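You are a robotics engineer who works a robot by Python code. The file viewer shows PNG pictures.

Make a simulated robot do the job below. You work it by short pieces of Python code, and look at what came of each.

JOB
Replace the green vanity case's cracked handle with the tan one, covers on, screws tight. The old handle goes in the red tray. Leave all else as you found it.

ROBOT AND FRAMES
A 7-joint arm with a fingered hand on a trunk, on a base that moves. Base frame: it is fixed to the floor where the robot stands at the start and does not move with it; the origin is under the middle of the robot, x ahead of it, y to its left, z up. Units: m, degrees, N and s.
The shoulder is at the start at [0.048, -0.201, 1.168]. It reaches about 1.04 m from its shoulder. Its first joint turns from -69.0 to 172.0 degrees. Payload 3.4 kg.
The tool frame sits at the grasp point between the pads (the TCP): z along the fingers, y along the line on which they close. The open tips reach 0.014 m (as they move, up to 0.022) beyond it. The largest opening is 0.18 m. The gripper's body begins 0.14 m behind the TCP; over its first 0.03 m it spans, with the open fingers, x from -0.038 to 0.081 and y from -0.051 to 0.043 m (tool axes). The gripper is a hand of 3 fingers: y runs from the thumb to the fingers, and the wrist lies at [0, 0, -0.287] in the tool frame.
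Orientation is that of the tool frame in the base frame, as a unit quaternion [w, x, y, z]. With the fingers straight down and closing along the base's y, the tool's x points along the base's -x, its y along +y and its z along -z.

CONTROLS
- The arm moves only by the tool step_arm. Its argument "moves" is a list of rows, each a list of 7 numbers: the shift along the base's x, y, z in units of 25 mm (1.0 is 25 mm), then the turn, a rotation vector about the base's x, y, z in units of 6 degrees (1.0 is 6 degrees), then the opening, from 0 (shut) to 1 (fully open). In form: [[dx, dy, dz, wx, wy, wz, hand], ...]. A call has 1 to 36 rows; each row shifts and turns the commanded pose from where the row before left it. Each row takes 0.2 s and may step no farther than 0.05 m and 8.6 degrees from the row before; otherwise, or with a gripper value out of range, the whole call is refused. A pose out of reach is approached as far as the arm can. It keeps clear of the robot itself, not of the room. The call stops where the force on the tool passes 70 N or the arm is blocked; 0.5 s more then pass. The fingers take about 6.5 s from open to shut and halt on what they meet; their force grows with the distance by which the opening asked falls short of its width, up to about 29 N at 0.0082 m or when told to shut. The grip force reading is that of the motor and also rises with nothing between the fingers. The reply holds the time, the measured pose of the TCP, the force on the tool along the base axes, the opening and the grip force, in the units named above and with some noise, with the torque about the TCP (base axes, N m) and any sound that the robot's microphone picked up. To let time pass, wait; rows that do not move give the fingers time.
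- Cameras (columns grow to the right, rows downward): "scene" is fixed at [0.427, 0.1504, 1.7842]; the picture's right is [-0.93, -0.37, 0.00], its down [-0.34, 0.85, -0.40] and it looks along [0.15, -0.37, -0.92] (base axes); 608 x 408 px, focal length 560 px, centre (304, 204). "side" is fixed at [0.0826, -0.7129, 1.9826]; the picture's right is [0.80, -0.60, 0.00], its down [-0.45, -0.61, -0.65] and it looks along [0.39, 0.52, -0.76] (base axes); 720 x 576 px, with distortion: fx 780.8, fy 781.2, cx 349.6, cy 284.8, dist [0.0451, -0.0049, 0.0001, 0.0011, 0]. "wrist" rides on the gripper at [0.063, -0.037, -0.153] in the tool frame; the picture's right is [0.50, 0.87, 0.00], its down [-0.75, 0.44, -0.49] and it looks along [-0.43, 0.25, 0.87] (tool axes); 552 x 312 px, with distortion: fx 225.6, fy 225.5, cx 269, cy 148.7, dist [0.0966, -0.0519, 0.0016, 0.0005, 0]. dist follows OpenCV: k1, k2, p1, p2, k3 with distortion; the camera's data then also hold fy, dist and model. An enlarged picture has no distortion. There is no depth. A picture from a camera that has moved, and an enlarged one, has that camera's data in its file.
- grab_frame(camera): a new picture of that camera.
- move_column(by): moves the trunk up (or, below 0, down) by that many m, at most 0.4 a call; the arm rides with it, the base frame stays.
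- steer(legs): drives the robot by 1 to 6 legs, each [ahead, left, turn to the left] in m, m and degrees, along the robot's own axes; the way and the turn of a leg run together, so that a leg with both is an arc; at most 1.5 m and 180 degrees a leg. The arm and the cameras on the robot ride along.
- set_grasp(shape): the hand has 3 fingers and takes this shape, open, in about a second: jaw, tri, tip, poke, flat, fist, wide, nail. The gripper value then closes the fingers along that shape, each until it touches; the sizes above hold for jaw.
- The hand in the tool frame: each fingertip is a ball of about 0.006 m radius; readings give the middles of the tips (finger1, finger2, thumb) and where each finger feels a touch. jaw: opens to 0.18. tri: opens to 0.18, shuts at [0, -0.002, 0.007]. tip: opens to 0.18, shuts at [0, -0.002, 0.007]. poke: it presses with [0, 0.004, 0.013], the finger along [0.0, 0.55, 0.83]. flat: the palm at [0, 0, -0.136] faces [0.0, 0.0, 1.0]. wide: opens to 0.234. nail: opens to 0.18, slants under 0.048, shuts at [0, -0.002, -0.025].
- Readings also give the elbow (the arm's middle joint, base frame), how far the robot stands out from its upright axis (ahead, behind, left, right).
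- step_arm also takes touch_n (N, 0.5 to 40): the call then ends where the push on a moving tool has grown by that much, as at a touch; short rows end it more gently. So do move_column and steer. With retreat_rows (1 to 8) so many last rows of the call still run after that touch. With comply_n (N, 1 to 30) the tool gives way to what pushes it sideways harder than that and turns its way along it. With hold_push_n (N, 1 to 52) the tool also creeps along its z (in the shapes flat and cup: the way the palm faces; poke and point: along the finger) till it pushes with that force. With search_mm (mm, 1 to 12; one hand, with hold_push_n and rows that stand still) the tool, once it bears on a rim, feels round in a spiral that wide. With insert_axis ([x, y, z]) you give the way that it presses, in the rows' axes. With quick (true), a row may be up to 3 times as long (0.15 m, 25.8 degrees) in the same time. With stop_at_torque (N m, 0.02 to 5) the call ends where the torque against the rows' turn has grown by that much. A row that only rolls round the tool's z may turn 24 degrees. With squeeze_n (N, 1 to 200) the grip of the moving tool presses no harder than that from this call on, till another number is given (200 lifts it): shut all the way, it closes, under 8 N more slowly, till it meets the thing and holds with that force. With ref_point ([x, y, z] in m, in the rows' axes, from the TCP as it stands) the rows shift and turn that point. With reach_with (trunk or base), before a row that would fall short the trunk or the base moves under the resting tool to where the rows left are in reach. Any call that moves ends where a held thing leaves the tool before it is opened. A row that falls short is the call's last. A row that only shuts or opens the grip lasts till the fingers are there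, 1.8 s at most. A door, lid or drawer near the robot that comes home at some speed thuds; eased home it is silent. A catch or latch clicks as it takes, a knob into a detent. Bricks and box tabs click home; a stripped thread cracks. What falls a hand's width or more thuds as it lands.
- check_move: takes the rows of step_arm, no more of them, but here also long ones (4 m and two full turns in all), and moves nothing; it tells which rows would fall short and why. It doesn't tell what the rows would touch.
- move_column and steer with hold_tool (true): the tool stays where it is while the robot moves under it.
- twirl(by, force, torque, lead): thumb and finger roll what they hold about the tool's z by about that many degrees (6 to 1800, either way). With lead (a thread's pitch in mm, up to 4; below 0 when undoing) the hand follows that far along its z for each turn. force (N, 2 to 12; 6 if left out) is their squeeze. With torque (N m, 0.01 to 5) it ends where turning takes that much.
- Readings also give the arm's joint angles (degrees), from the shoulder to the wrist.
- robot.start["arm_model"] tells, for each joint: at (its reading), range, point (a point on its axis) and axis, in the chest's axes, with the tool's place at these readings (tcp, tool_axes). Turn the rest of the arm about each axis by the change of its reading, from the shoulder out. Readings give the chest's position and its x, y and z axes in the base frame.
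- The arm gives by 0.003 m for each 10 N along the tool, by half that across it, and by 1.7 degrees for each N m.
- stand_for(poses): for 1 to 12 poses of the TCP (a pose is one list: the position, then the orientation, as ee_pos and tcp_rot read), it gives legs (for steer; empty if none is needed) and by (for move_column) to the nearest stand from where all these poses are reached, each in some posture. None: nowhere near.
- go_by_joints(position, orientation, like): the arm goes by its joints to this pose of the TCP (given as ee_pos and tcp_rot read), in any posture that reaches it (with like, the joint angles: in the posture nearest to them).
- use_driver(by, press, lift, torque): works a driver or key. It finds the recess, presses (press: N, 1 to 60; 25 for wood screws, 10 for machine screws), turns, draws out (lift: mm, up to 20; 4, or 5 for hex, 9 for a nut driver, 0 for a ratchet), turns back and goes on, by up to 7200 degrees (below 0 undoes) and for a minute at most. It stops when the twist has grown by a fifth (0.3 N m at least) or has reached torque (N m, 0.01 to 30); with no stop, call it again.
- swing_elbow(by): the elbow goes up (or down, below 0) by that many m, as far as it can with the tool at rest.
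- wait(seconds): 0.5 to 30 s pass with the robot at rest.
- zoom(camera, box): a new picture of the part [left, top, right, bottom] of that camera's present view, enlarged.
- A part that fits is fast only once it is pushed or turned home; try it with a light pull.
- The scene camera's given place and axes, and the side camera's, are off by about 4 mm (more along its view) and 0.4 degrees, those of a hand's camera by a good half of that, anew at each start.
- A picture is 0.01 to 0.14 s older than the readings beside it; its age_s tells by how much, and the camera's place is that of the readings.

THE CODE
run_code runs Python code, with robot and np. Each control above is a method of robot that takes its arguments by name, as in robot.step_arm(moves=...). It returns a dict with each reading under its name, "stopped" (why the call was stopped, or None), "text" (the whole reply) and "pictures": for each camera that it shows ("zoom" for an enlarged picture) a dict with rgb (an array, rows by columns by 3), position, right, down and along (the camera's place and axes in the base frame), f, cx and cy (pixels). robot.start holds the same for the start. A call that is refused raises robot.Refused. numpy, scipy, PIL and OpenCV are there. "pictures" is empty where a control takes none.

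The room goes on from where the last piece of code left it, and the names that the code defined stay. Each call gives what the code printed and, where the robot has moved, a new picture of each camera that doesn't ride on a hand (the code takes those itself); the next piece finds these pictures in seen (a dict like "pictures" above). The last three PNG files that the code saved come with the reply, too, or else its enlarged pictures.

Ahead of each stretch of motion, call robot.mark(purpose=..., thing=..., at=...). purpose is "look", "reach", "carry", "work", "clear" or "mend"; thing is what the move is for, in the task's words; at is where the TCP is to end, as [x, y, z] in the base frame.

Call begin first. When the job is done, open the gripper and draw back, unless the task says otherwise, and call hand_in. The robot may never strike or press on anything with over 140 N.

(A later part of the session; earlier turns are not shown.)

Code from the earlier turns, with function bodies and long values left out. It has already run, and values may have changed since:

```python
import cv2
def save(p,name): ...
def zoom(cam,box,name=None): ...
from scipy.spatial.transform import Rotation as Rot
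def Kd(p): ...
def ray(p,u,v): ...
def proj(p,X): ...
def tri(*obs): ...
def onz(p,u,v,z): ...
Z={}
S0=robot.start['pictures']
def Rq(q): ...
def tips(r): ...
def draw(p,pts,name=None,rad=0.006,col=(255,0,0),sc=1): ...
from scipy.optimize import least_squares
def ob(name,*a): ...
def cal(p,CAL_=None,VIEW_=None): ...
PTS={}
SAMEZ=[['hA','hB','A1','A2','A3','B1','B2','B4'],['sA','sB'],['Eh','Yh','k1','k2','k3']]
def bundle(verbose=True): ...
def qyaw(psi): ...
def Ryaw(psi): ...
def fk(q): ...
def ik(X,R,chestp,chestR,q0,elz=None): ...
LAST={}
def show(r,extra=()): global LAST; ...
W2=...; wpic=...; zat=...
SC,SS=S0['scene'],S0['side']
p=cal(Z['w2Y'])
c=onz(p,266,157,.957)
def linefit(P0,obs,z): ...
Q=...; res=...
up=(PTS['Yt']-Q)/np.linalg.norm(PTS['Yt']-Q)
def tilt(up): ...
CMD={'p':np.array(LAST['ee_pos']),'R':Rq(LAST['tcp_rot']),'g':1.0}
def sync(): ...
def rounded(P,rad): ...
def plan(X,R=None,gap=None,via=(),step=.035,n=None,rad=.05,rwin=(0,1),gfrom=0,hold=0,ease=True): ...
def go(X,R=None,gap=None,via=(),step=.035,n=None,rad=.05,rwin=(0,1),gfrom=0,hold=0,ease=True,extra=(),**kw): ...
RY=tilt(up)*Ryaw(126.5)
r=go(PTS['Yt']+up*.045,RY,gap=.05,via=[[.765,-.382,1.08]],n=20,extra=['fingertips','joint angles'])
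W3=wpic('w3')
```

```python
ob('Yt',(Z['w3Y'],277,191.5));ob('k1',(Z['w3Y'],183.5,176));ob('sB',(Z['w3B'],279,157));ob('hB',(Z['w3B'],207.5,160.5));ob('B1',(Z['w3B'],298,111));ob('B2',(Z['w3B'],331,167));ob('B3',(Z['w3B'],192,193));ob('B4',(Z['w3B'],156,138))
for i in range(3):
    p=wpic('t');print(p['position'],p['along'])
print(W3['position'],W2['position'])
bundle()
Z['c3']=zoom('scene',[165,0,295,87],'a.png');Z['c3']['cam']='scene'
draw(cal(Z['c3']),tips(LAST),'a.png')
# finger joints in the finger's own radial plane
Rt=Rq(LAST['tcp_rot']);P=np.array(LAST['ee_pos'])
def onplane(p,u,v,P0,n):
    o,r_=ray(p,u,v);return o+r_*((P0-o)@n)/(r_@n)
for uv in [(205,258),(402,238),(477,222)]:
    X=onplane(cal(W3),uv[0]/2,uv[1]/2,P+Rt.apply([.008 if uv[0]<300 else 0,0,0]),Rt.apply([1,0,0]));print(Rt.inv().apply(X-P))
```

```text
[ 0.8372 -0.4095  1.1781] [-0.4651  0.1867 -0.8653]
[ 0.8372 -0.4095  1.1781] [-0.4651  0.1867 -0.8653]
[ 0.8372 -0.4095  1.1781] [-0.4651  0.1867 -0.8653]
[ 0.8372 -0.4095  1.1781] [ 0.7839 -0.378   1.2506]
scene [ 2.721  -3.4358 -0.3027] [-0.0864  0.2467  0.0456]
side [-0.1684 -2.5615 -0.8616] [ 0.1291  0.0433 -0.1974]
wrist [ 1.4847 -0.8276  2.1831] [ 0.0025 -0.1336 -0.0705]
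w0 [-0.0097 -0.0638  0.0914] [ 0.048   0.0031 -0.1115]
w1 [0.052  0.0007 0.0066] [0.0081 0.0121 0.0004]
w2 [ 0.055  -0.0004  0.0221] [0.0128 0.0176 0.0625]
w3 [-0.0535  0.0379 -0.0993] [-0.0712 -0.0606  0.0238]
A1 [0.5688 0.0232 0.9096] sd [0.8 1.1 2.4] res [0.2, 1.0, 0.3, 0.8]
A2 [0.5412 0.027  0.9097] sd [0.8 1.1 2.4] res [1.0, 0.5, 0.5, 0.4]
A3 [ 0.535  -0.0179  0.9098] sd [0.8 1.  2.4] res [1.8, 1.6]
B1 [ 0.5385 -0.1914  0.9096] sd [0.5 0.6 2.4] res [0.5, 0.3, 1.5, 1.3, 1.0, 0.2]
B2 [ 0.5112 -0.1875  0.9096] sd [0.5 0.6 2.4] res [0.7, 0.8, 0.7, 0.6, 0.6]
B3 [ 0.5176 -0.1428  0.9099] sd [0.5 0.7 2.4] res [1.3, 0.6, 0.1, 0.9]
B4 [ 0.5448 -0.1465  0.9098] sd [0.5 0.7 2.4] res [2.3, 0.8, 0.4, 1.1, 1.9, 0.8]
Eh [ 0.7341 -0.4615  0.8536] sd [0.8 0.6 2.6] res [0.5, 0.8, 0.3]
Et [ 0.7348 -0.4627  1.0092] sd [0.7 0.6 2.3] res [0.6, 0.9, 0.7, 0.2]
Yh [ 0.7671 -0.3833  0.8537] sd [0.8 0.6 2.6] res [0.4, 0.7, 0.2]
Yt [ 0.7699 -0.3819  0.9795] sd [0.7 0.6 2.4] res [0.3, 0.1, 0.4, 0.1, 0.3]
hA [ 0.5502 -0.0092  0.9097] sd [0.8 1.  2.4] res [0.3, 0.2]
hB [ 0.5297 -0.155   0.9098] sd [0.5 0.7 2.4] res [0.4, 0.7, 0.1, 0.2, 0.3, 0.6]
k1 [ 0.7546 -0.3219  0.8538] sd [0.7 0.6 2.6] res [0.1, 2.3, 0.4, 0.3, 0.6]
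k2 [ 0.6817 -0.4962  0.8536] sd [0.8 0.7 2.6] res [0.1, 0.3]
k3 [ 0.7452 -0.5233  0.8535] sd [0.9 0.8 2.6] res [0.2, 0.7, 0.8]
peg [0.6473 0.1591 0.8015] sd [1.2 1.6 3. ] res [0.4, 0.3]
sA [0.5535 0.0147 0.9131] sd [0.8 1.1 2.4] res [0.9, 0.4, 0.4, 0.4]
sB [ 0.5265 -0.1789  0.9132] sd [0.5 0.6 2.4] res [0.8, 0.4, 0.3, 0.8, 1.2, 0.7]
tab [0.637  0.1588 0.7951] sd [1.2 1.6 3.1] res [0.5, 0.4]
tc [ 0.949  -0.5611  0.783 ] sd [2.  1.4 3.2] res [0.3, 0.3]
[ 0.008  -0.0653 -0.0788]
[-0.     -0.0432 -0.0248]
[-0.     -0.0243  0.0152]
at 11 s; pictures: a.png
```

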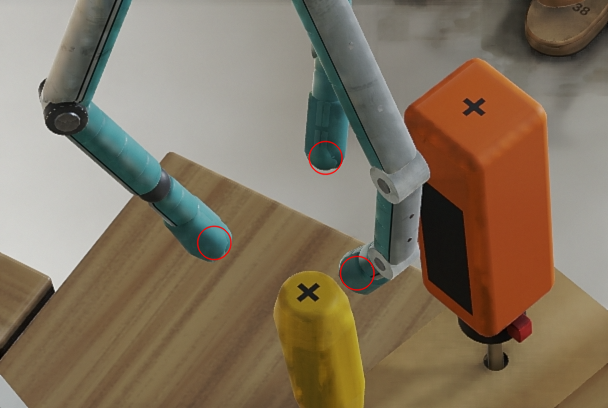

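```python
CMD['p']=CMD['p']+np.array([-.0018,.001,.003]);CMD['R']=Rot.from_rotvec(np.radians([0,-.1,.25]))*CMD['R']
GY=PTS['Yt']-up*.033
r=go(GY,RY,gap=.038,n=7)
W4=wpic('w4');Z['w4']=zat(W4,PTS['Yt']-[0,0,.04],200,'a.png')
r=go(GY,RY,gap=0,n=1,hold=2,extra=['fingertips'])
print(r['text'])
W5=wpic('w5');Z['w5']=zat(W5,PTS['Yt']-[0,0,.04],200,'b.png')
Z['c5']=zat(SC,PTS['Yt']-[0,0,.06],101,'c.png')
```

```text
t 12.4 pos [0.7711, -0.3816, 0.9464] psi/tilt [126.2   1.   -0.9] F [0.1, -0.6, 0.6] T [0.02, 0.03, -0.01] gap 0.037 gf 0.0 stopped None
  * joints allow a turn about the tool's z of [200.0, -140.0]
  rows 7 err mm [ 1.9  0.6 -0.1] deg [-0.49 -0.11 -0.34]
t 14.0 pos [0.7709, -0.3817, 0.9462] psi/tilt [126.2   1.2  -0.8] F [0.1, -0.1, 0.3] T [-0.02, 0.05, -0.02] gap 0.0237 gf 28.8 stopped None
  fingertips [[0.0153, 0.0096, 0.0076], [-0.015, 0.0093, 0.0073], [-0.0001, -0.0142, 0.005]]
  * mean force [-0.12, -0.35, 0.18]
  * touch [[0.0118, 0.0084, 0.0074], [-0.012, 0.008, 0.007], [0.0001, -0.0111, 0.0051]]
  * joints allow a turn about the tool's z of [200.0, -140.0]
  rows 3 err mm [ 1.7  0.5 -0.3] deg [-0.38  0.1  -0.34]
time_s: 14.0
ee_pos: [0.7709, -0.3817, 0.9462]
tcp_rot: [0.011, 0.892, -0.453, -0.006]
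contact_force: [0.1, -0.1, 0.3]
mean force: [-0.12, -0.35, 0.18]
torque: [-0.02, 0.05, -0.02]
finger_gap: 0.0237
gripper_force: 28.8
shape: jaw
fingertips: [[0.0153, 0.0096, 0.0076], [-0.015, 0.0093, 0.0073], [-0.0001, -0.0142, 0.005]]
touch: [[0.0118, 0.0084, 0.0074], [-0.012, 0.008, 0.007], [0.0001, -0.0111, 0.0051]]
joint angles: [112.6, 51.7, -108.7, 66.5, -79.3, 90.7, -23.3]
elbow: [0.4307, -0.4863, 1.235]
joints allow a turn about the tool's z of: [200.0, -140.0]
trunk travel left (down, up): [-0.276, 0.266]
robot x, y, heading: [0.1286, 0.0015, -0.2]
stands out: [0.736, 0.272, 0.237, 0.567]
chest position: [0.1645, -0.0069, 1.1684]
chest axes: [[0.9951, -0.0009, -0.0988], [0.0015, 1.0, 0.0054], [0.0988, -0.0056, 0.9951]]
at 14 s; pictures: scene, side, a.png, b.png, c.png
```

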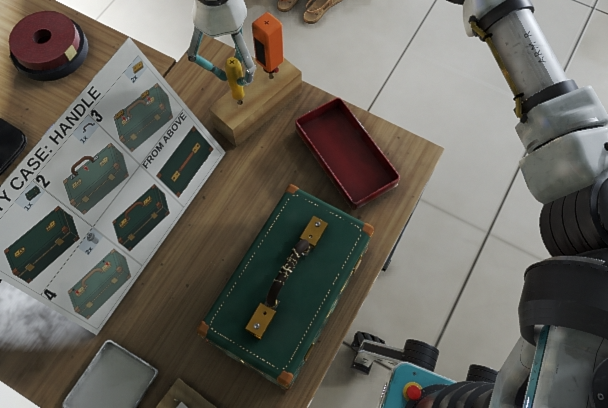

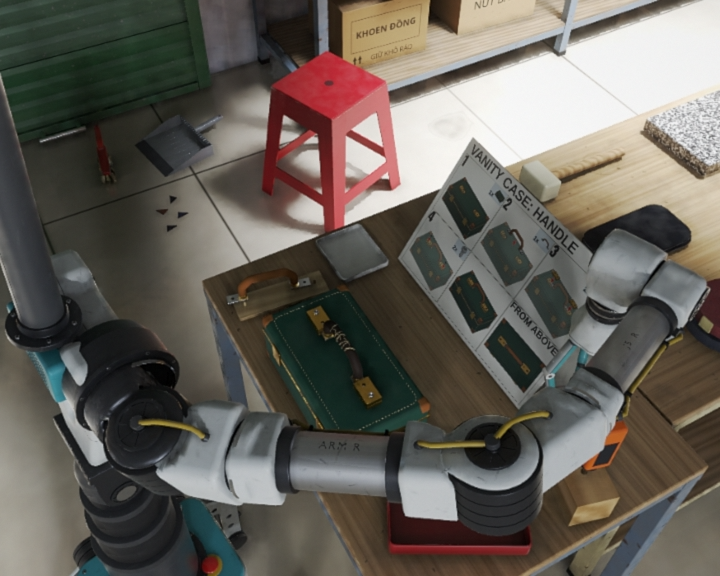

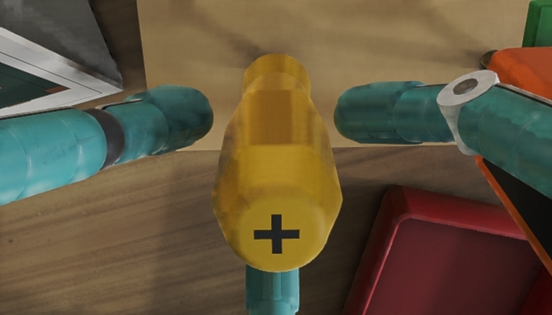

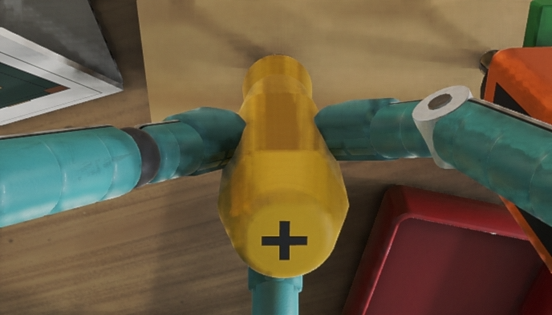

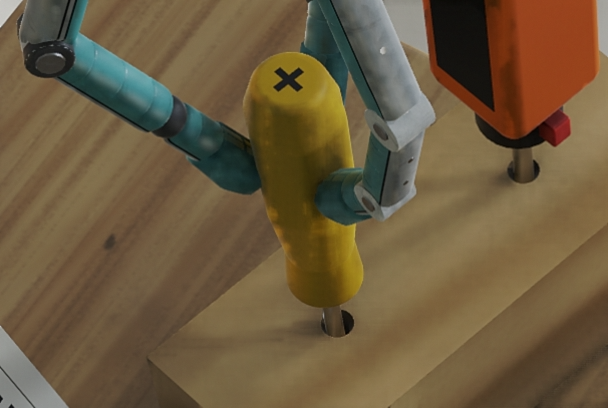

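```python
GRIP_Y=(np.array(LAST['ee_pos']),Rq(LAST['tcp_rot']))
robot.mark(purpose='carry',thing='yellow screwdriver to the right screw',at=[0.5265,-0.179,1.08])
r=go([.5265,-.179,1.105],Ryaw(150),via=[GY+up*.145],rad=.06,step=.035,rwin=(.25,1),extra=['fingertips','joint angles'])
W6=wpic('w6');draw(cal(W6),[PTS['sB'],PTS['sA']],'a.png',sc=2,rad=.004)
Z['w6']=zat(W6,PTS['sB']+[0,0,.02],92,'b.png');Z['c6']=zat(SC,PTS['sB']+[0,0,.03],101,'c.png')
```

```text
t 18.8 pos [0.527, -0.1789, 1.1044] psi/tilt [150.1  -0.   -0. ] F [-0.2, 1.0, -0.4] T [-0.01, 0.0, -0.02] gap 0.0237 gf 29.4 stopped None
  fingertips [[0.0153, 0.0096, 0.0076], [-0.015, 0.0093, 0.0073], [-0.0001, -0.0142, 0.005]]
  joint angles [131.0, 53.8, -97.3, 113.6, -62.5, 101.4, 0.9]
  * touch [[0.0121, 0.0094, 0.0073], [-0.0117, 0.0079, 0.0069], [0.0001, -0.011, 0.0065]]
  * joints allow a turn about the tool's z of [190.0, -180.0]
  rows 21 err mm [ 0.5  0.1 -0.6] deg [-0.   -0.    0.09]
at 19 s; pictures: scene, side, a.png, b.png, c.png
```

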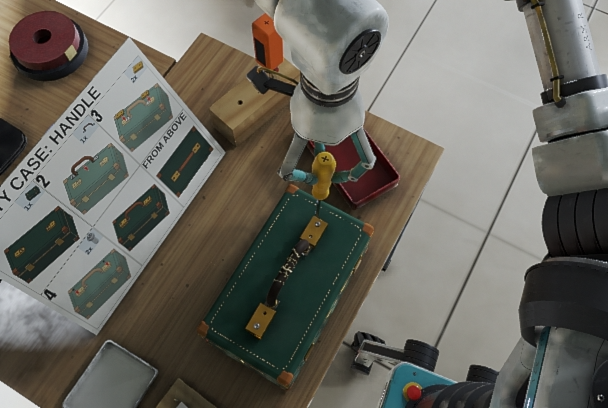

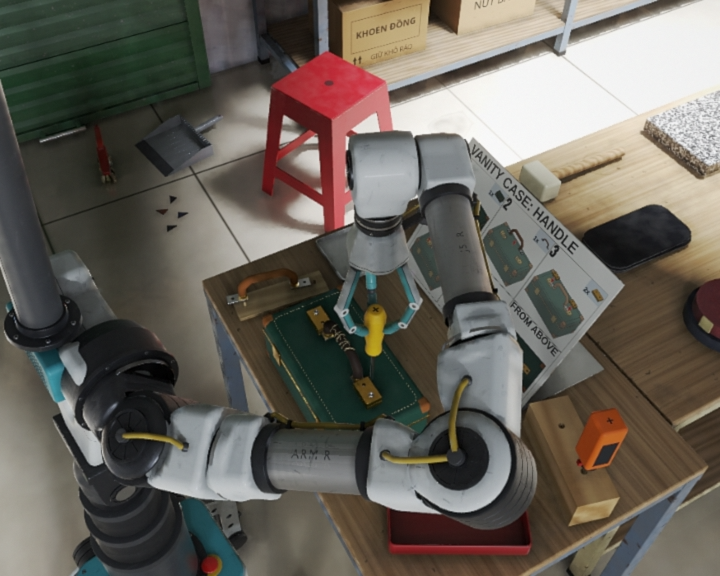

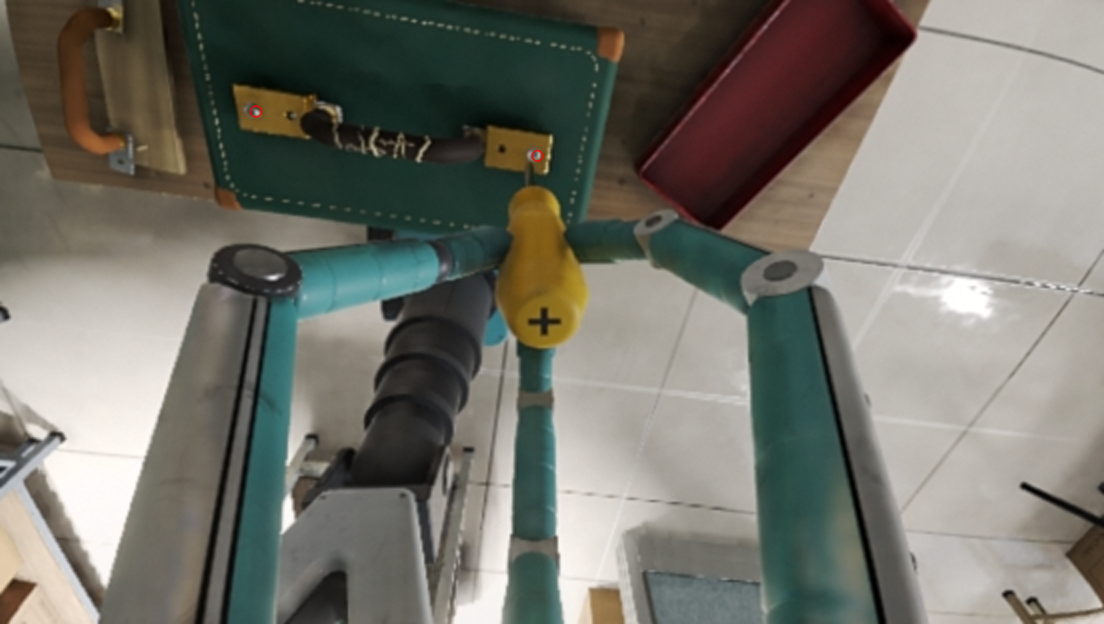

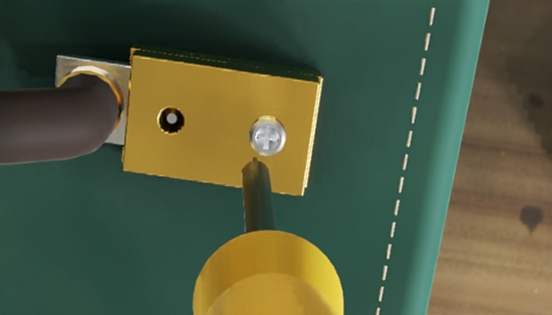

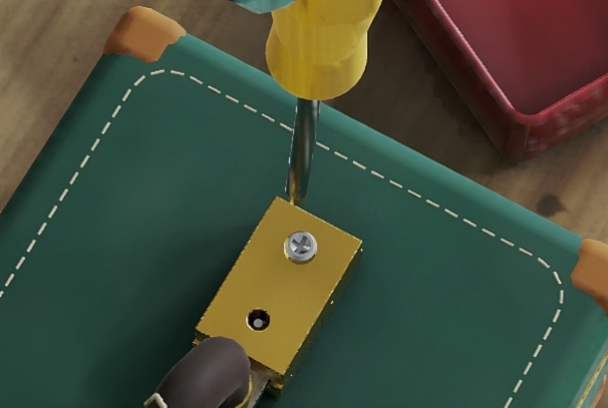

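```python
Z['s6']=zat(SS,PTS['sB']+[0,0,.09],120,'a.png');Z['w6A']=zat(W6,PTS['sA']+[0,-.01,0],92,'b.png');Z['w6N']=zat(W6,np.array([.56,.196,.8]),170,'c.png')
```

```text
at 19 s; pictures: a.png, b.png, c.png
```

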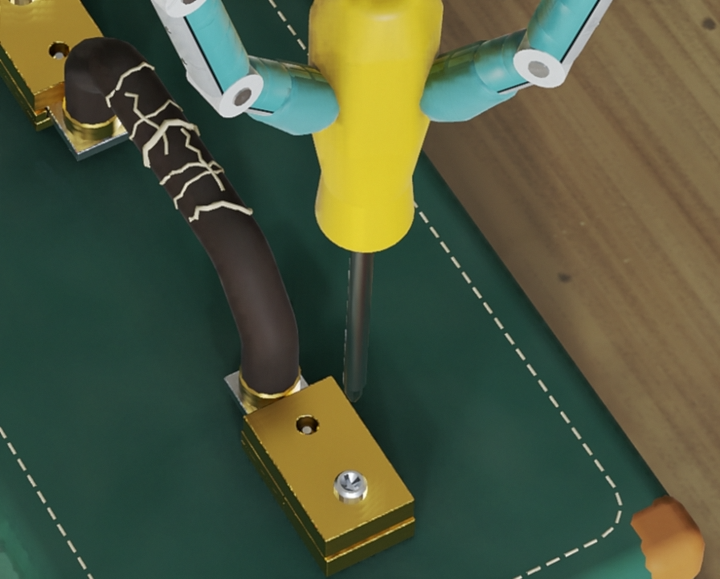

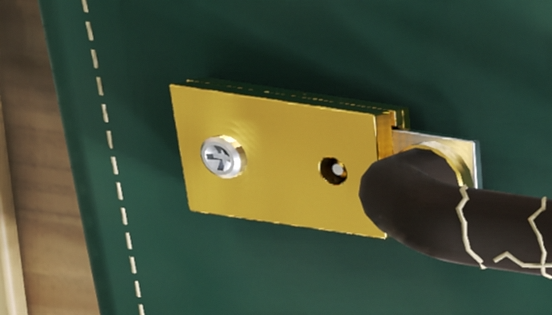

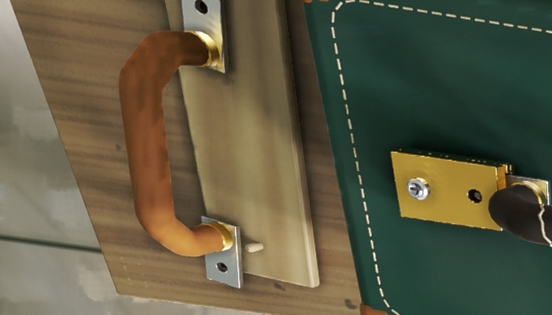

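```python
ob('sB',(Z['w6'],266.5,137.5));ob('hB',(Z['w6'],171,121.5));ob('B1',(Z['w6'],317,82));ob('B2',(Z['w6'],302,196));ob('B3',(Z['w6'],123,171));ob('B4',(Z['w6'],130.5,55))
ob('sA',(Z['w6A'],218,157));ob('hA',(Z['w6A'],332.5,171));ob('A1',(Z['w6A'],168.5,83.5));ob('A2',(Z['w6A'],189,210.5))
ob('n1',(Z['sA'],74,341),(Z['w6N'],222,267.5));ob('n2',(Z['sA'],507,240.5),(Z['w6N'],201,6))
bundle()
tip,res=tri((cal(Z['w6']),255.5,157),(cal(Z['c6']),294,205),(cal(Z['s6']),354,402));print(tip,res)
Rt=Rq(LAST['tcp_rot']);P=np.array(LAST['ee_pos']);TIP=Rt.inv().apply(tip-P);print('tip in tool',TIP)
Z['c6t']=zat(SC,P+[0,0,.02],101,'a.png');Z['s6t']=zat(SS,P+[0,0,.02],120,'b.png');Z['w6t']=zat(W6,P+[0,0,.033],120,'c.png')
```

```text
scene [ 1.509  -3.3282 -2.3577] [-0.1293  0.2873  0.1679]
side [-1.5829 -3.4562 -2.7386] [ 0.1076  0.1094 -0.0844]
wrist [ 2.3789 -1.7632  2.4074] [-0.0375 -0.1993  0.0478]
w0 [ 0.0353 -0.0784  0.013 ] [ 0.0496  0.0263 -0.1124]
w1 [0.0353 0.0292 0.0064] [-0.0069  0.0036  0.0067]
w2 [-0.0452  0.0393 -0.0141] [ 0.0043 -0.0341  0.0525]
w3 [-0.2059 -0.013  -0.1173] [-0.055  -0.1222  0.0217]
w6 [ 0.2507 -0.0281  0.1357] [0.0002 0.0775 0.0286]
A1 [0.5697 0.0245 0.9086] sd [0.6 0.8 2.3] res [0.3, 1.1, 0.4, 0.8, 0.3]
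A2 [0.5421 0.0284 0.9086] sd [0.6 0.8 2.3] res [1.3, 0.3, 0.6, 0.4, 0.4]
A3 [ 0.5357 -0.0167  0.9087] sd [0.6 0.8 2.3] res [1.8, 1.6]
B1 [ 0.5388 -0.1906  0.9084] sd [0.4 0.5 2.3] res [0.3, 0.2, 1.8, 1.2, 1.0, 0.5, 1.2]
B2 [ 0.5115 -0.1868  0.9085] sd [0.4 0.5 2.3] res [0.9, 0.9, 0.9, 0.4, 0.4, 0.9]
B3 [ 0.5179 -0.142   0.9088] sd [0.4 0.5 2.3] res [1.0, 0.7, 0.0, 1.1, 0.6]
B4 [ 0.5452 -0.1456  0.9087] sd [0.4 0.5 2.3] res [2.6, 0.7, 0.6, 1.0, 1.8, 0.8, 1.2]
Eh [ 0.7343 -0.4619  0.8523] sd [0.7 0.6 2.4] res [0.4, 0.8, 0.2]
Et [ 0.735  -0.4632  1.0083] sd [0.6 0.6 2.2] res [0.5, 0.9, 0.6, 0.2]
Yh [ 0.7676 -0.3836  0.8524] sd [0.7 0.6 2.4] res [0.3, 0.6, 0.1]
Yt [ 0.7703 -0.3824  0.9785] sd [0.6 0.6 2.2] res [0.1, 0.3, 0.3, 0.2, 0.5]
hA [ 0.5509 -0.008   0.9086] sd [0.6 0.8 2.3] res [0.4, 0.4, 0.2]
hB [ 0.53   -0.1543  0.9088] sd [0.4 0.5 2.3] res [0.7, 0.7, 0.4, 0.2, 0.4, 0.4, 1.1]
k1 [ 0.7551 -0.3221  0.8525] sd [0.6 0.6 2.4] res [0.1, 2.0, 0.6, 0.2, 0.5]
k2 [ 0.6817 -0.4966  0.8523] sd [0.7 0.7 2.4] res [0.1, 0.2]
k3 [ 0.7452 -0.5239  0.8522] sd [0.7 0.7 2.4] res [0.2, 0.7, 0.9]
n1 [0.4918 0.2218 0.7943] sd [1.  1.6 2.8] res [0.2, 0.4]
n2 [0.6316 0.1724 0.7946] sd [1.1 1.7 3.1] res [0.6, 0.8]
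peg [0.6488 0.1607 0.7997] sd [1.  1.2 2.7] res [0.5, 0.4]
sA [0.5544 0.016  0.912 ] sd [0.6 0.8 2.3] res [0.5, 0.6, 0.4, 0.4, 0.5]
sB [ 0.5267 -0.1782  0.9121] sd [0.4 0.5 2.3] res [0.8, 0.5, 0.3, 0.6, 1.2, 0.6, 0.4]
tab [0.6385 0.1604 0.7933] sd [1.  1.2 2.7] res [0.6, 0.5]
tc [ 0.9495 -0.5621  0.7815] sd [1.8 1.3 2.9] res [0.3, 0.2]
[ 0.529  -0.1757  0.9455] [0.0005 0.0003 0.0004]
tip in tool [ 0.0001 -0.0038  0.1589]
at 19 s; pictures: a.png, b.png, c.png
```

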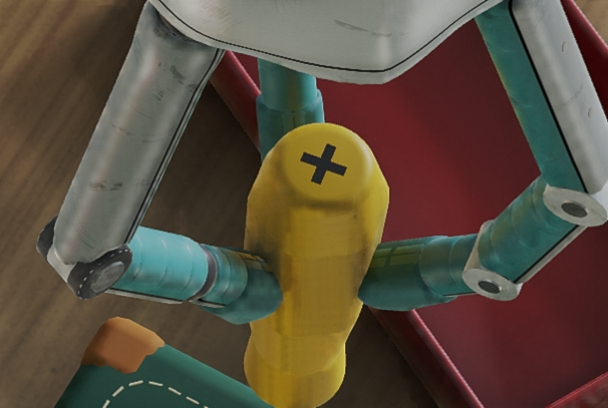

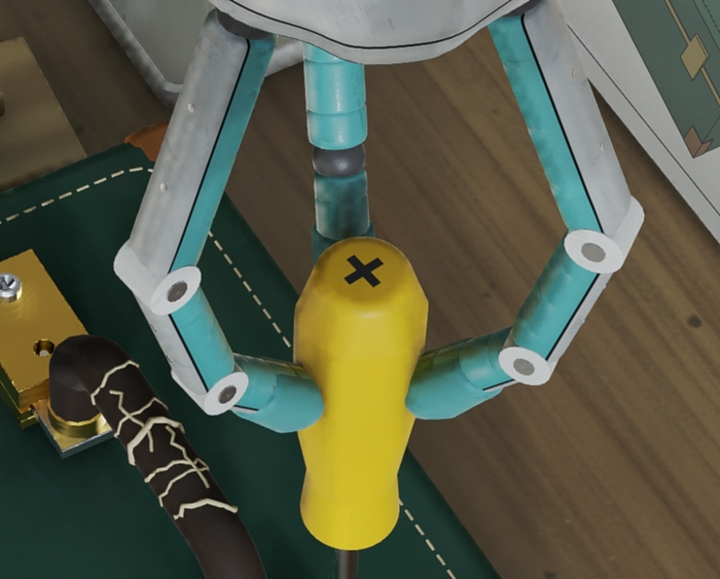

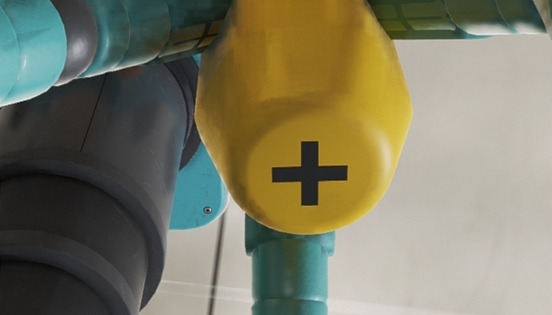

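```python
top,res=tri((cal(Z['w6t']),310,173.5),(cal(Z['c6t']),323,163.5),(cal(Z['s6t']),364,271));TOP=Rt.inv().apply(top-P);print('top in tool',TOP,res)
def tip_to(X,R,**k): return go(np.array(X)-R.apply(TIP),R,**k)
robot.mark(purpose='work',thing='undo the right screw',at=[0.525,-0.181,1.07])
r=tip_to(PTS['sB']+[0,0,.005],Ryaw(150),n=4)
def three(X,tag,w=(92,101,120),pts=None):
    W=wpic(tag);out=[zat(W,X,w[0]),zat(SC,X,w[1]),zat(SS,X,w[2])]
    for p,n in zip(out,'abc'):
        if pts is None: save(p,n+'.png')
        else: draw(cal(p),pts,n+'.png',rad=.0007)
    Z[tag]=out;POSE[tag]=(np.array(LAST['ee_pos']),Rq(LAST['tcp_rot']));return out
POSE={}
def tipnow(): return np.array(LAST['ee_pos'])+Rq(LAST['tcp_rot']).apply(TIP)
print(tipnow()-PTS['sB'])
three(PTS['sB'],'v7');
```

```text
top in tool [ 0.0001  0.005  -0.033 ] [0.0001 0.0002 0.0002]
t 20.2 pos [0.5249, -0.1811, 1.0761] psi/tilt [150.1  -0.   -0. ] F [0.3, 0.2, -0.9] T [0.02, -0.05, -0.01] gap 0.024 gf 29.2 stopped None
  * touch [[0.0123, 0.0084, 0.0071], [-0.0116, 0.0079, 0.0064], [0.0, -0.0114, 0.0062]]
  * joints allow a turn about the tool's z of [180.0, -180.0]
  rows 4 err mm [0.2 0.3 0.2] deg [-0.   -0.    0.09]
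[0.0002 0.0003 0.0052]
at 20 s; pictures: scene, side, a.png, b.png, c.png
```

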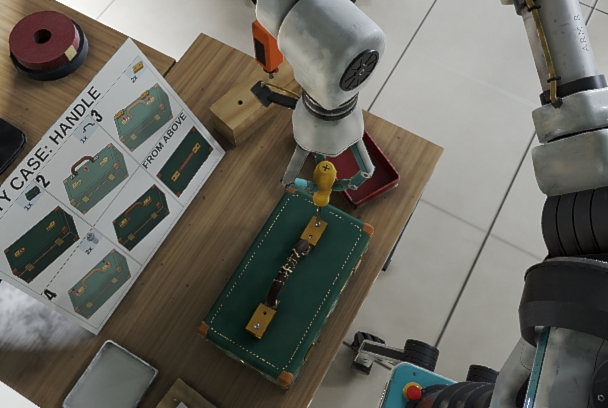

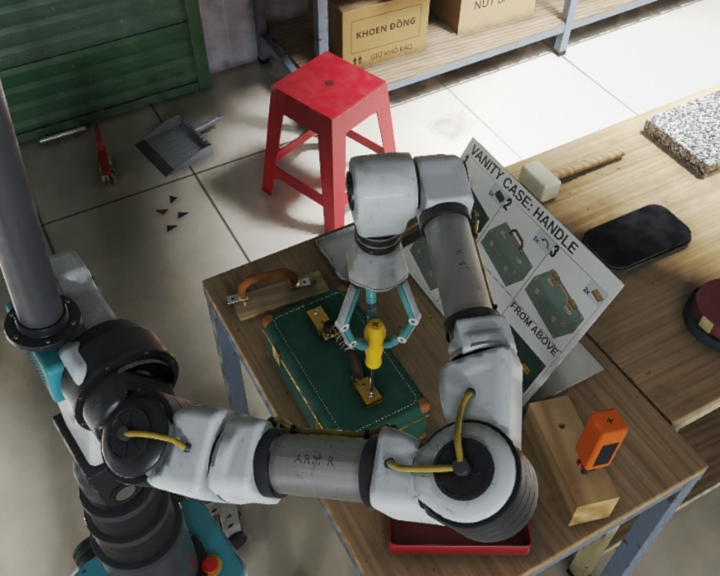

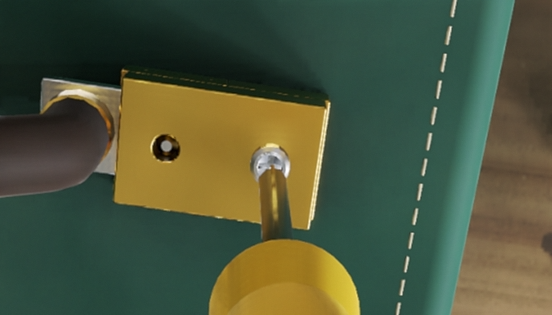

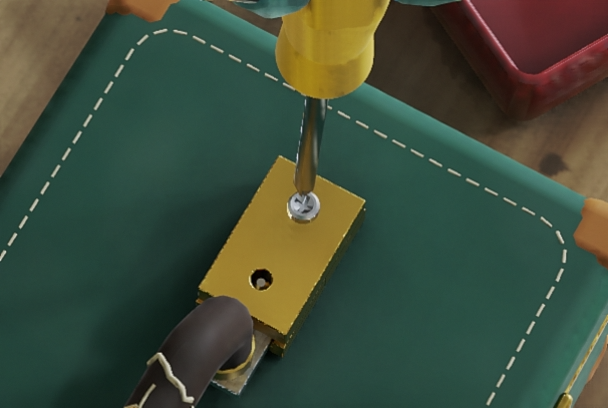

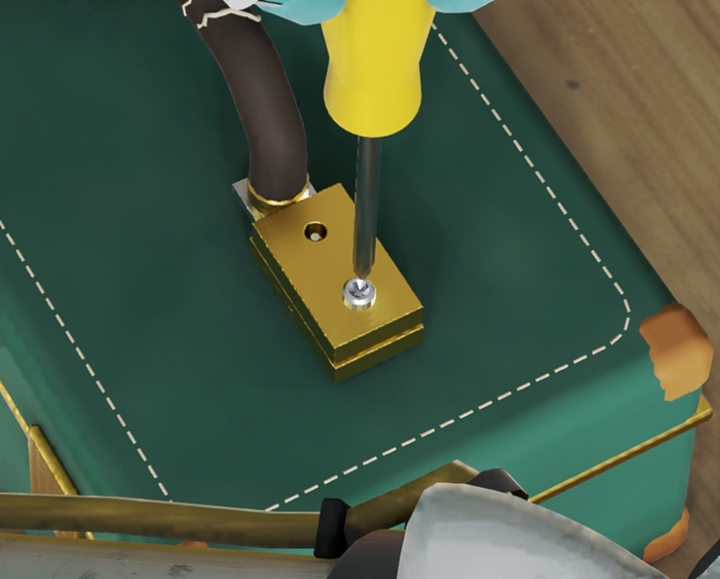

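```python
r=robot.use_driver(by=-720,press=10,lift=4);show(r);print(r['text']);sync()
print(tipnow()-PTS['sB'])
three(PTS['sB'],'v8');
```

```text
t 20.2 pos [0.5249, -0.1811, 1.0761] psi/tilt [150.1  -0.   -0. ] F [-0.6, -0.2, -1.0] T [0.01, 0.03, -0.01] gap 0.024 gf 28.7 stopped fingers can't tell where a hand driver's tip is: roll it with them, or take a power driver
time_s: 20.2
ee_pos: [0.5249, -0.1811, 1.0761]
tcp_rot: [0.0, 0.966, -0.258, 0.0]
contact_force: [-0.6, -0.2, -1.0]
torque: [0.01, 0.03, -0.01]
finger_gap: 0.024
gripper_force: 28.7
shape: jaw
fingertips: [[0.0153, 0.0096, 0.0076], [-0.015, 0.0093, 0.0073], [-0.0001, -0.0142, 0.005]]
touch: [[0.0119, 0.0095, 0.0064], [-0.0122, 0.0085, 0.0072], [0.0002, -0.0102, 0.0059]]
joint angles: [128.5, 55.4, -98.0, 116.5, -65.1, 99.1, 1.6]
elbow: [0.3885, -0.5004, 1.2987]
trunk travel left (down, up): [-0.276, 0.266]
robot x, y, heading: [0.1286, 0.0015, -0.2]
stands out: [0.501, 0.272, 0.237, 0.579]
chest position: [0.1636, -0.0058, 1.1691]
chest axes: [[0.9952, -0.001, -0.0982], [0.0015, 1.0, 0.0046], [0.0982, -0.0047, 0.9952]]
turned: 0.0
stopped: fingers can't tell where a hand driver's tip is: roll it with them, or take a power driver
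[0.0002 0.0003 0.0052]
at 20 s; pictures: scene, side, a.png, b.png, c.png
```

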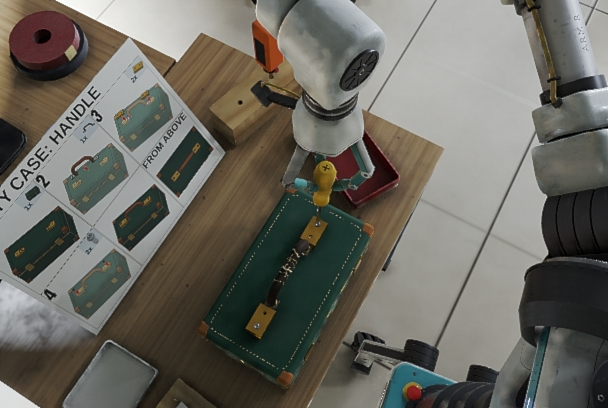

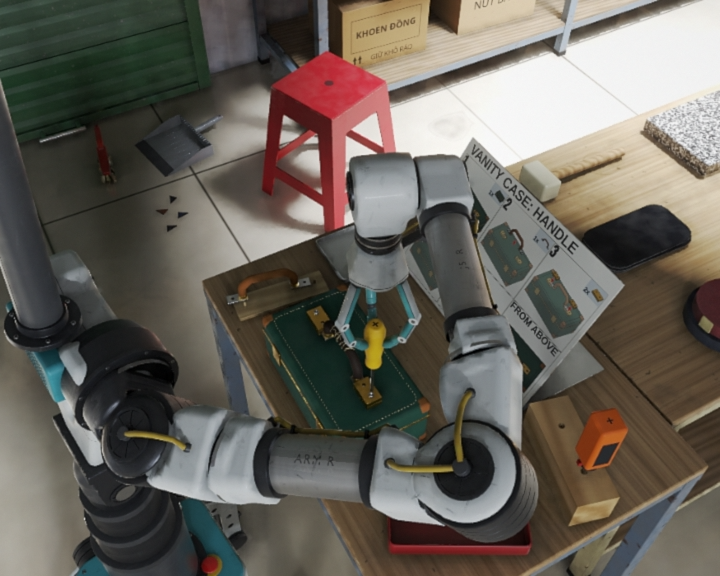

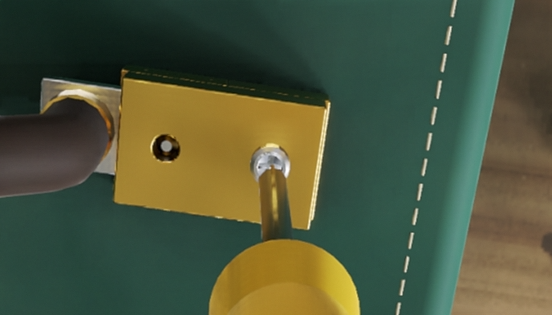

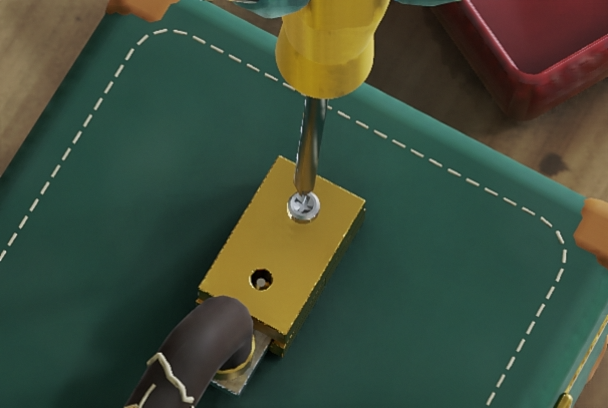

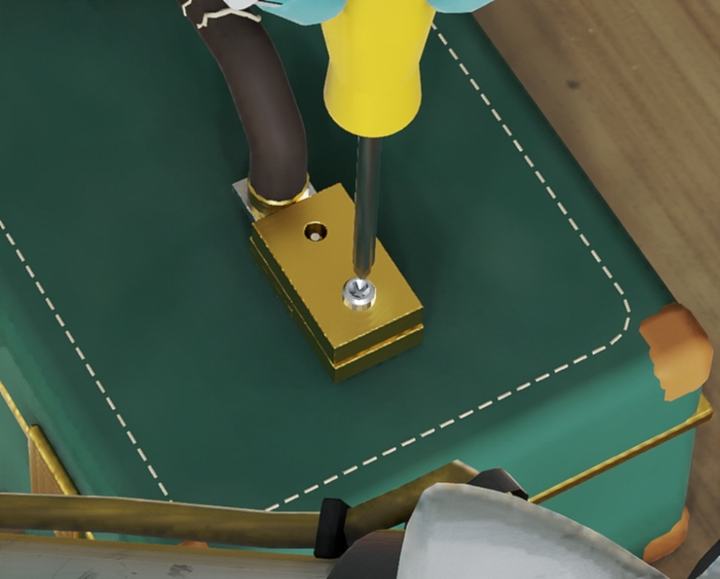

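```python
def rect(p,C,half=.008,n=300):
    # top-down view about C: picture up = base +x, picture left = base +y
    s=np.linspace(half,-half,n);gx,gy=np.meshgrid(s,s,indexing='ij')
    X=np.stack([C[0]+gx,C[1]+gy,np.full_like(gx,C[2])],-1).reshape(-1,3)
    uv=proj(cal(p),X).reshape(n,n,2).astype(np.float32)
    return cv2.remap(p['rgb'],uv[...,0],uv[...,1],cv2.INTER_CUBIC)
ims=[rect(Z['w6'],PTS['sB'],.005),rect(Z['c6'],PTS['sB'],.005),rect(Z['sB'],PTS['sB'],.005)]
ims2=[rect(Z['w6A'],PTS['sA'],.005),rect(Z['cA'],PTS['sA'],.005),rect(Z['c6t'],top,.008)]
save(np.vstack([np.hstack(ims),np.hstack(ims2)]),'a.png')
def crop(p,u,v,w=40,sc=8): 
    M=np.array([[sc,0,-(u-w/2)*sc],[0,sc,-(v-w/2)*sc]],float);return cv2.warpAffine(p['rgb'],M,(w*sc,w*sc),flags=cv2.INTER_CUBIC)
save(np.hstack([crop(Z['w6'],256,160),crop(Z['c6'],295,200),crop(Z['v8'][2],362,275)]),'b.png')
```

```text
at 20 s; pictures: a.png, b.png
```

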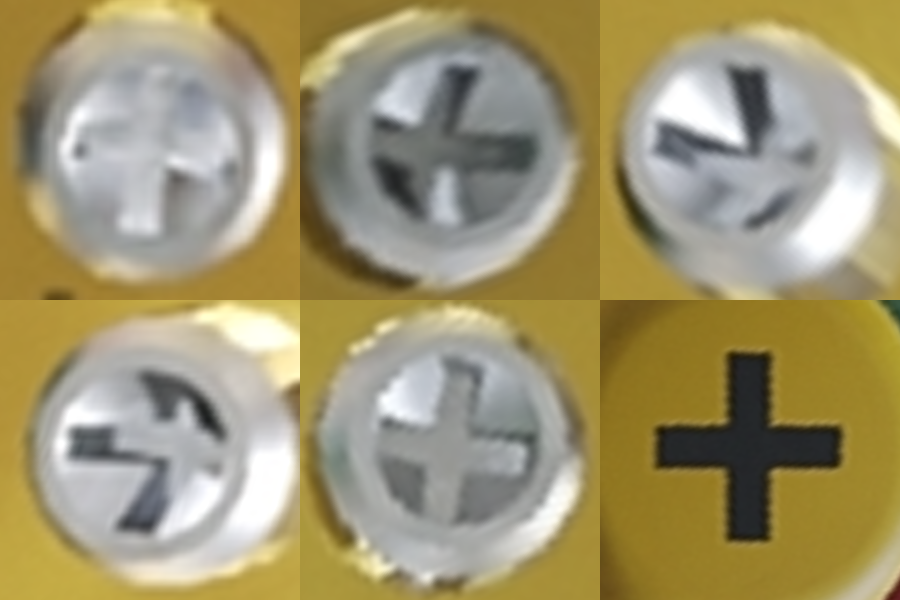

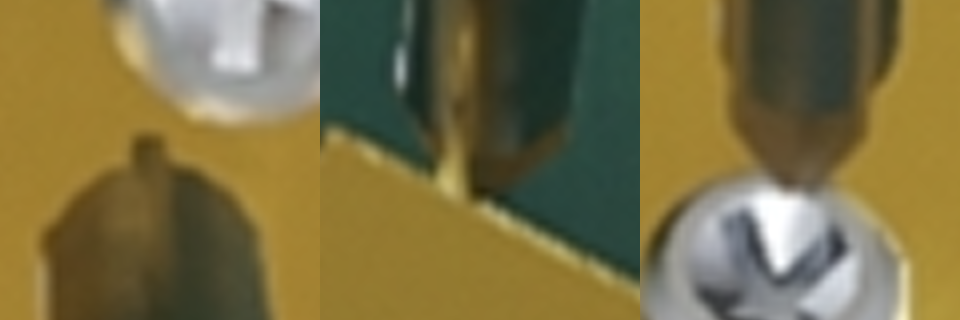

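```python
P6,R6=P,Rt
t2,res=tri((cal(Z['c6']),294.8,205.5),(cal(Z['s6']),354,402));print(R6.inv().apply(t2-P6),res,proj(cal(Z['w6']),t2))
t3,res=tri((cal(Z['v8'][1]),304,195.5),(cal(Z['v8'][2]),361.6,278.8));print(POSE['v8'][1].inv().apply(t3-POSE['v8'][0]),res)
TIP=(R6.inv().apply(t2-P6)+POSE['v8'][1].inv().apply(t3-POSE['v8'][0])+TIP)/3;print(TIP)
def Rdrv(psi):
    d=(TIP-TOP)/np.linalg.norm(TIP-TOP)
    return Ryaw(psi)*Rot.from_rotvec(np.cross(d,[0,0,1]))
print(Rdrv(142).apply(TIP-TOP))
r=tip_to(PTS['sB']+[0,0,.001],Rdrv(142),n=4)
print(tipnow()-PTS['sB'])
r=tip_to(PTS['sB']+[0,0,-.008],Rdrv(142),n=9,ease=False,touch_n=4)
print(tipnow()-PTS['sB'])
three(PTS['sB'],'v9');
```

```text
[-0.0003 -0.0037  0.1583] [0.0001 0.0001] [[253.749 161.961]]
[ 0.0005 -0.0033  0.1585] [0. 0.]
[ 0.0001 -0.0036  0.1585]
[ 0.      0.     -0.1917]
t 21.4 pos [0.5288, -0.1757, 1.071] psi/tilt [141.9   1.4  -2.3] F [0.9, -0.1, -0.9] T [-0.01, -0.02, -0.01] gap 0.0236 gf 28.7 stopped None
  * touch [[0.0128, 0.009, 0.0075], [-0.0124, 0.008, 0.0062], [0.0, -0.0102, 0.0062]]
  * joints allow a turn about the tool's z of [180.0, -180.0]
  rows 4 err mm [-0.1 -0.4 -0.6] deg [-0.29 -0.2  -0.17]
[ 0.0005 -0.0012  0.0004]
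t 23.4 pos [0.5289, -0.1754, 1.0681] psi/tilt [142.    1.4  -2.3] F [-0.2, 0.0, 0.7] T [0.01, 0.0, 0.03] gap 0.0236 gf 29.0 stopped stopped in row 7: the force on the tool changed by as much as was asked; the commanded pose now lies on the row's line, as far along as the tool got
  * touch [[0.0121, 0.0087, 0.007], [-0.0116, 0.008, 0.0068], [-0.0001, -0.0129, 0.0063]]
  * joints allow a turn about the tool's z of [180.0, -180.0]
  * stopped in row 7 the force on the tool changed by as much as was asked; the commanded pose now lies on the row's line, as far along as the tool got
  rows 9 err mm [ 0.  -0.1  5.5] deg [-0.29 -0.2  -0.06]
[ 0.0006 -0.0009 -0.0025]
at 23 s; pictures: scene, side, a.png, b.png, c.png
```

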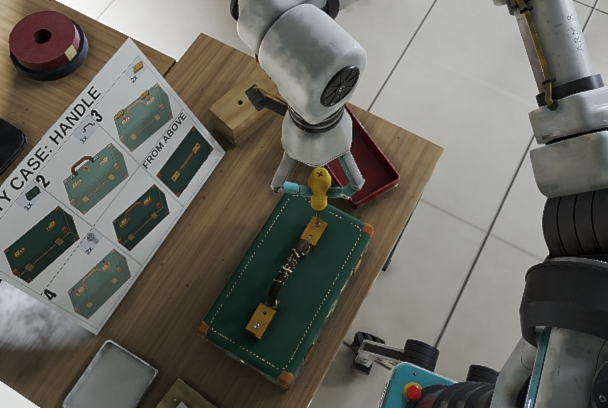

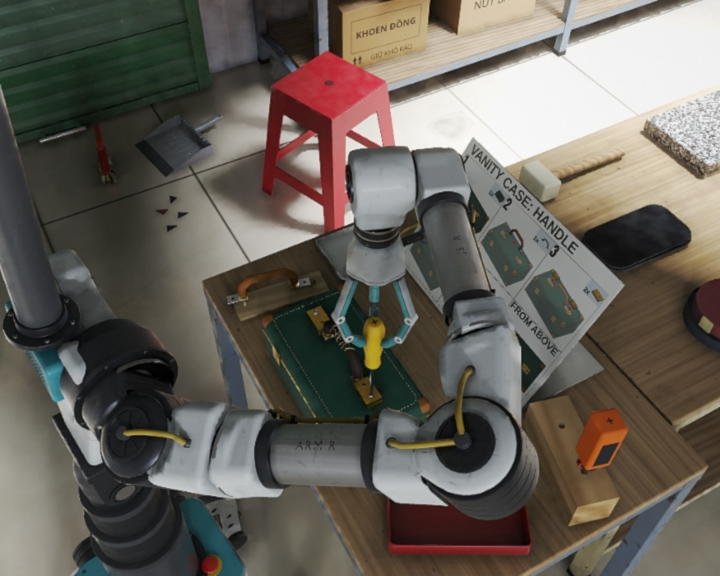

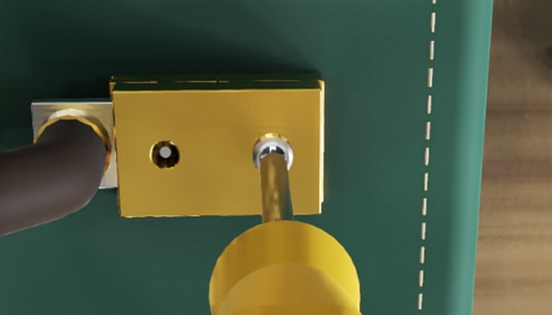

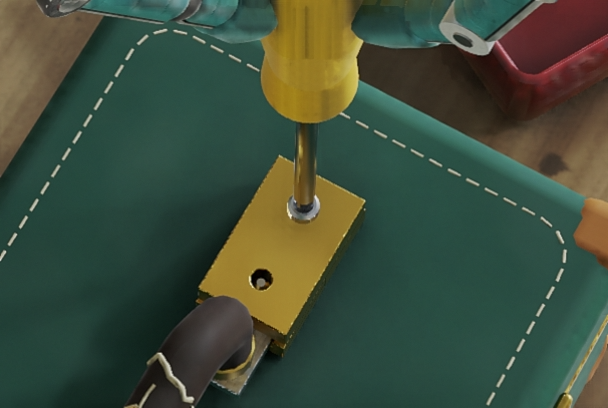

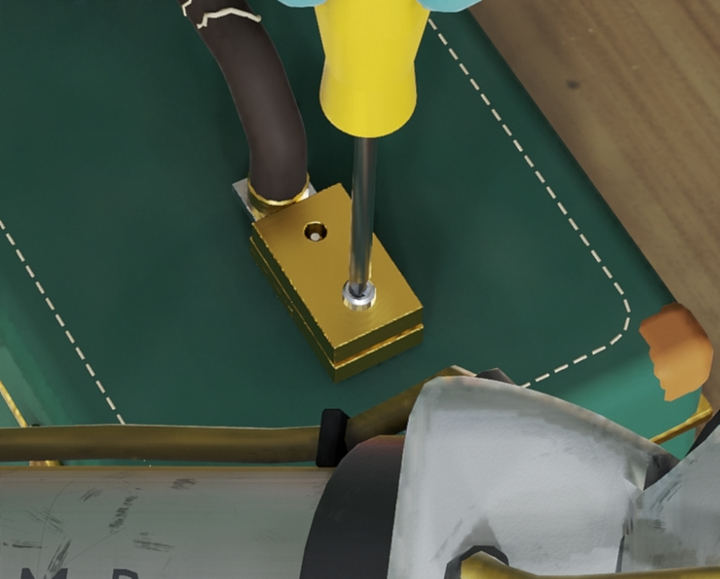

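```python
CMD['R']=Rdrv(142);CMD['p']=np.r_[(PTS['sB']-CMD['R'].apply(TIP))[:2],LAST['ee_pos'][2]]
D={'psi':142.}
def cmdtip(): return CMD['p']+CMD['R'].apply(TIP)
def drows(seq):
    # seq: list of (tip position, psi) for each row
    rows=[];p,R=CMD['p'],CMD['R']
    for X,psi in seq:
        R2=Rdrv(psi);p2=np.array(X)-R2.apply(TIP)
        rows.append([float(x) for x in np.r_[(p2-p)/.025,np.degrees((R2*R.inv()).as_rotvec())/6,0]]);p,R=p2,R2
    return rows,p,R
def drun(seq,**kw):
    rows,p,R=drows(seq);r=robot.step_arm(moves=rows,**kw);show(r);CMD.update(p=p,R=R);D['psi']=seq[-1][1]
    if r['stopped']: sync()
    print('   tip-cmd mm',((tipnow()-seq[-1][0])*1e3).round(1),'mean',r.get('mean force'),'j7',r['joint angles'][6],{k:v for k,v in r.items() if 'sound' in k or 'hear' in k})
    return r
B=PTS['sB'].copy();ez=np.array([0,0,1.])
seq=[(B-ez*.004,142),(B-ez*.0058,142)]+[(B-ez*.0058,142+3*i) for i in range(1,5)]
r=drun(seq)
three(B,'v10');
```

```text
t 25.1 pos [0.5265, -0.1743, 1.0667] psi/tilt [153.6   0.7  -2.3] F [0.5, 0.8, 8.4] T [0.0, 0.03, -0.02] gap 0.0239 gf 29.0 stopped None
   tip-cmd mm [-0.4  0.6  1.9] mean None j7 -0.8 {}
at 25 s; pictures: scene, side, a.png, b.png, c.png
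```

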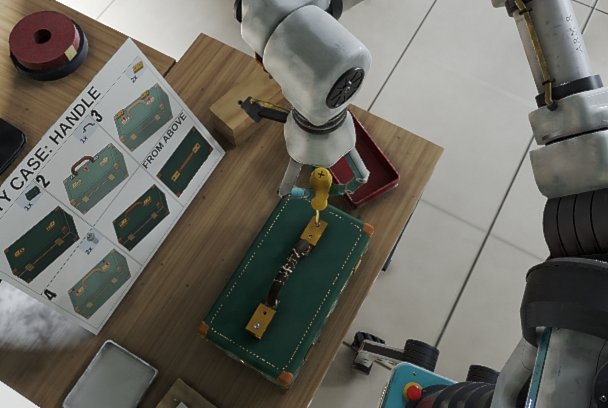

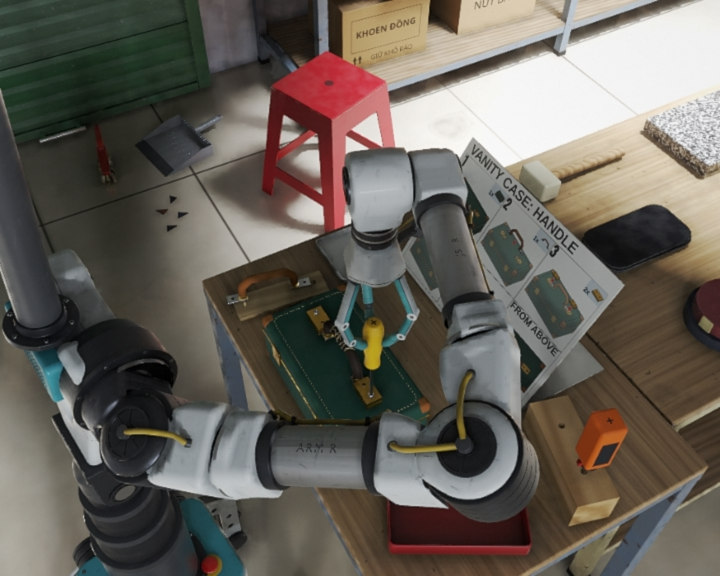

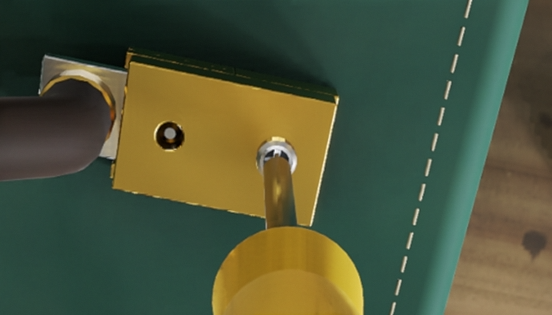

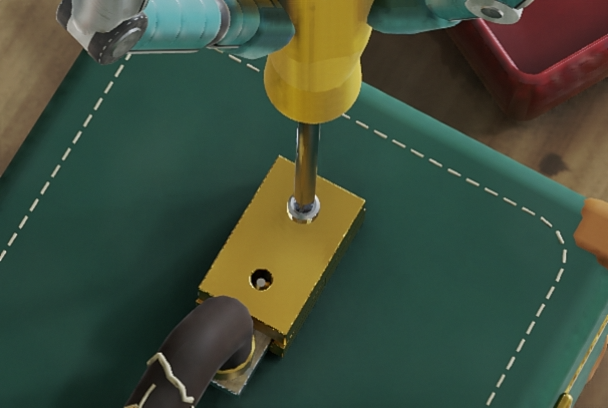

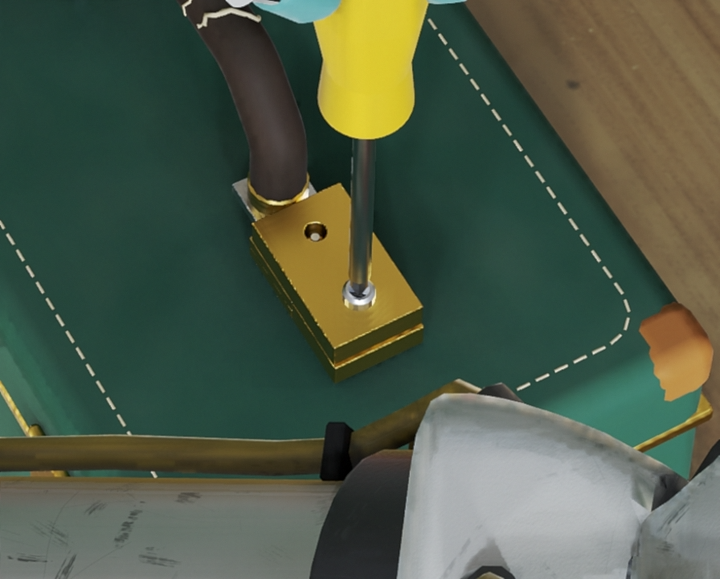

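```python
r=drun([(B-ez*.0058,154+4*i) for i in range(1,5)])
if abs(r['torque'][2])<0.25:
    r=drun([(B-ez*.0058,170+7.5*i) for i in range(1,17)])
three(B,'v11');
save(np.hstack([rect(Z[k][1],B,.007) for k in ['v9','v10','v11']]),'d.png')
```

```text
t 26.4 pos [0.527, -0.1749, 1.0679] psi/tilt [169.9  -0.   -2.4] F [0.5, -0.2, 8.1] T [0.02, 0.01, 0.02] gap 0.0239 gf 28.8 stopped None
   tip-cmd mm [1.1 0.1 3.1] mean None j7 -16.1 {}
t 30.2 pos [0.5228, -0.1804, 1.0686] psi/tilt [-70.1  -2.6   1.4] F [-0.4, 0.3, 7.1] T [0.0, 0.03, -0.03] gap 0.024 gf 28.9 stopped None
   tip-cmd mm [-0.   0.4  3.8] mean None j7 -134.5 {}
at 30 s; pictures: scene, side, b.png, c.png, d.png
```

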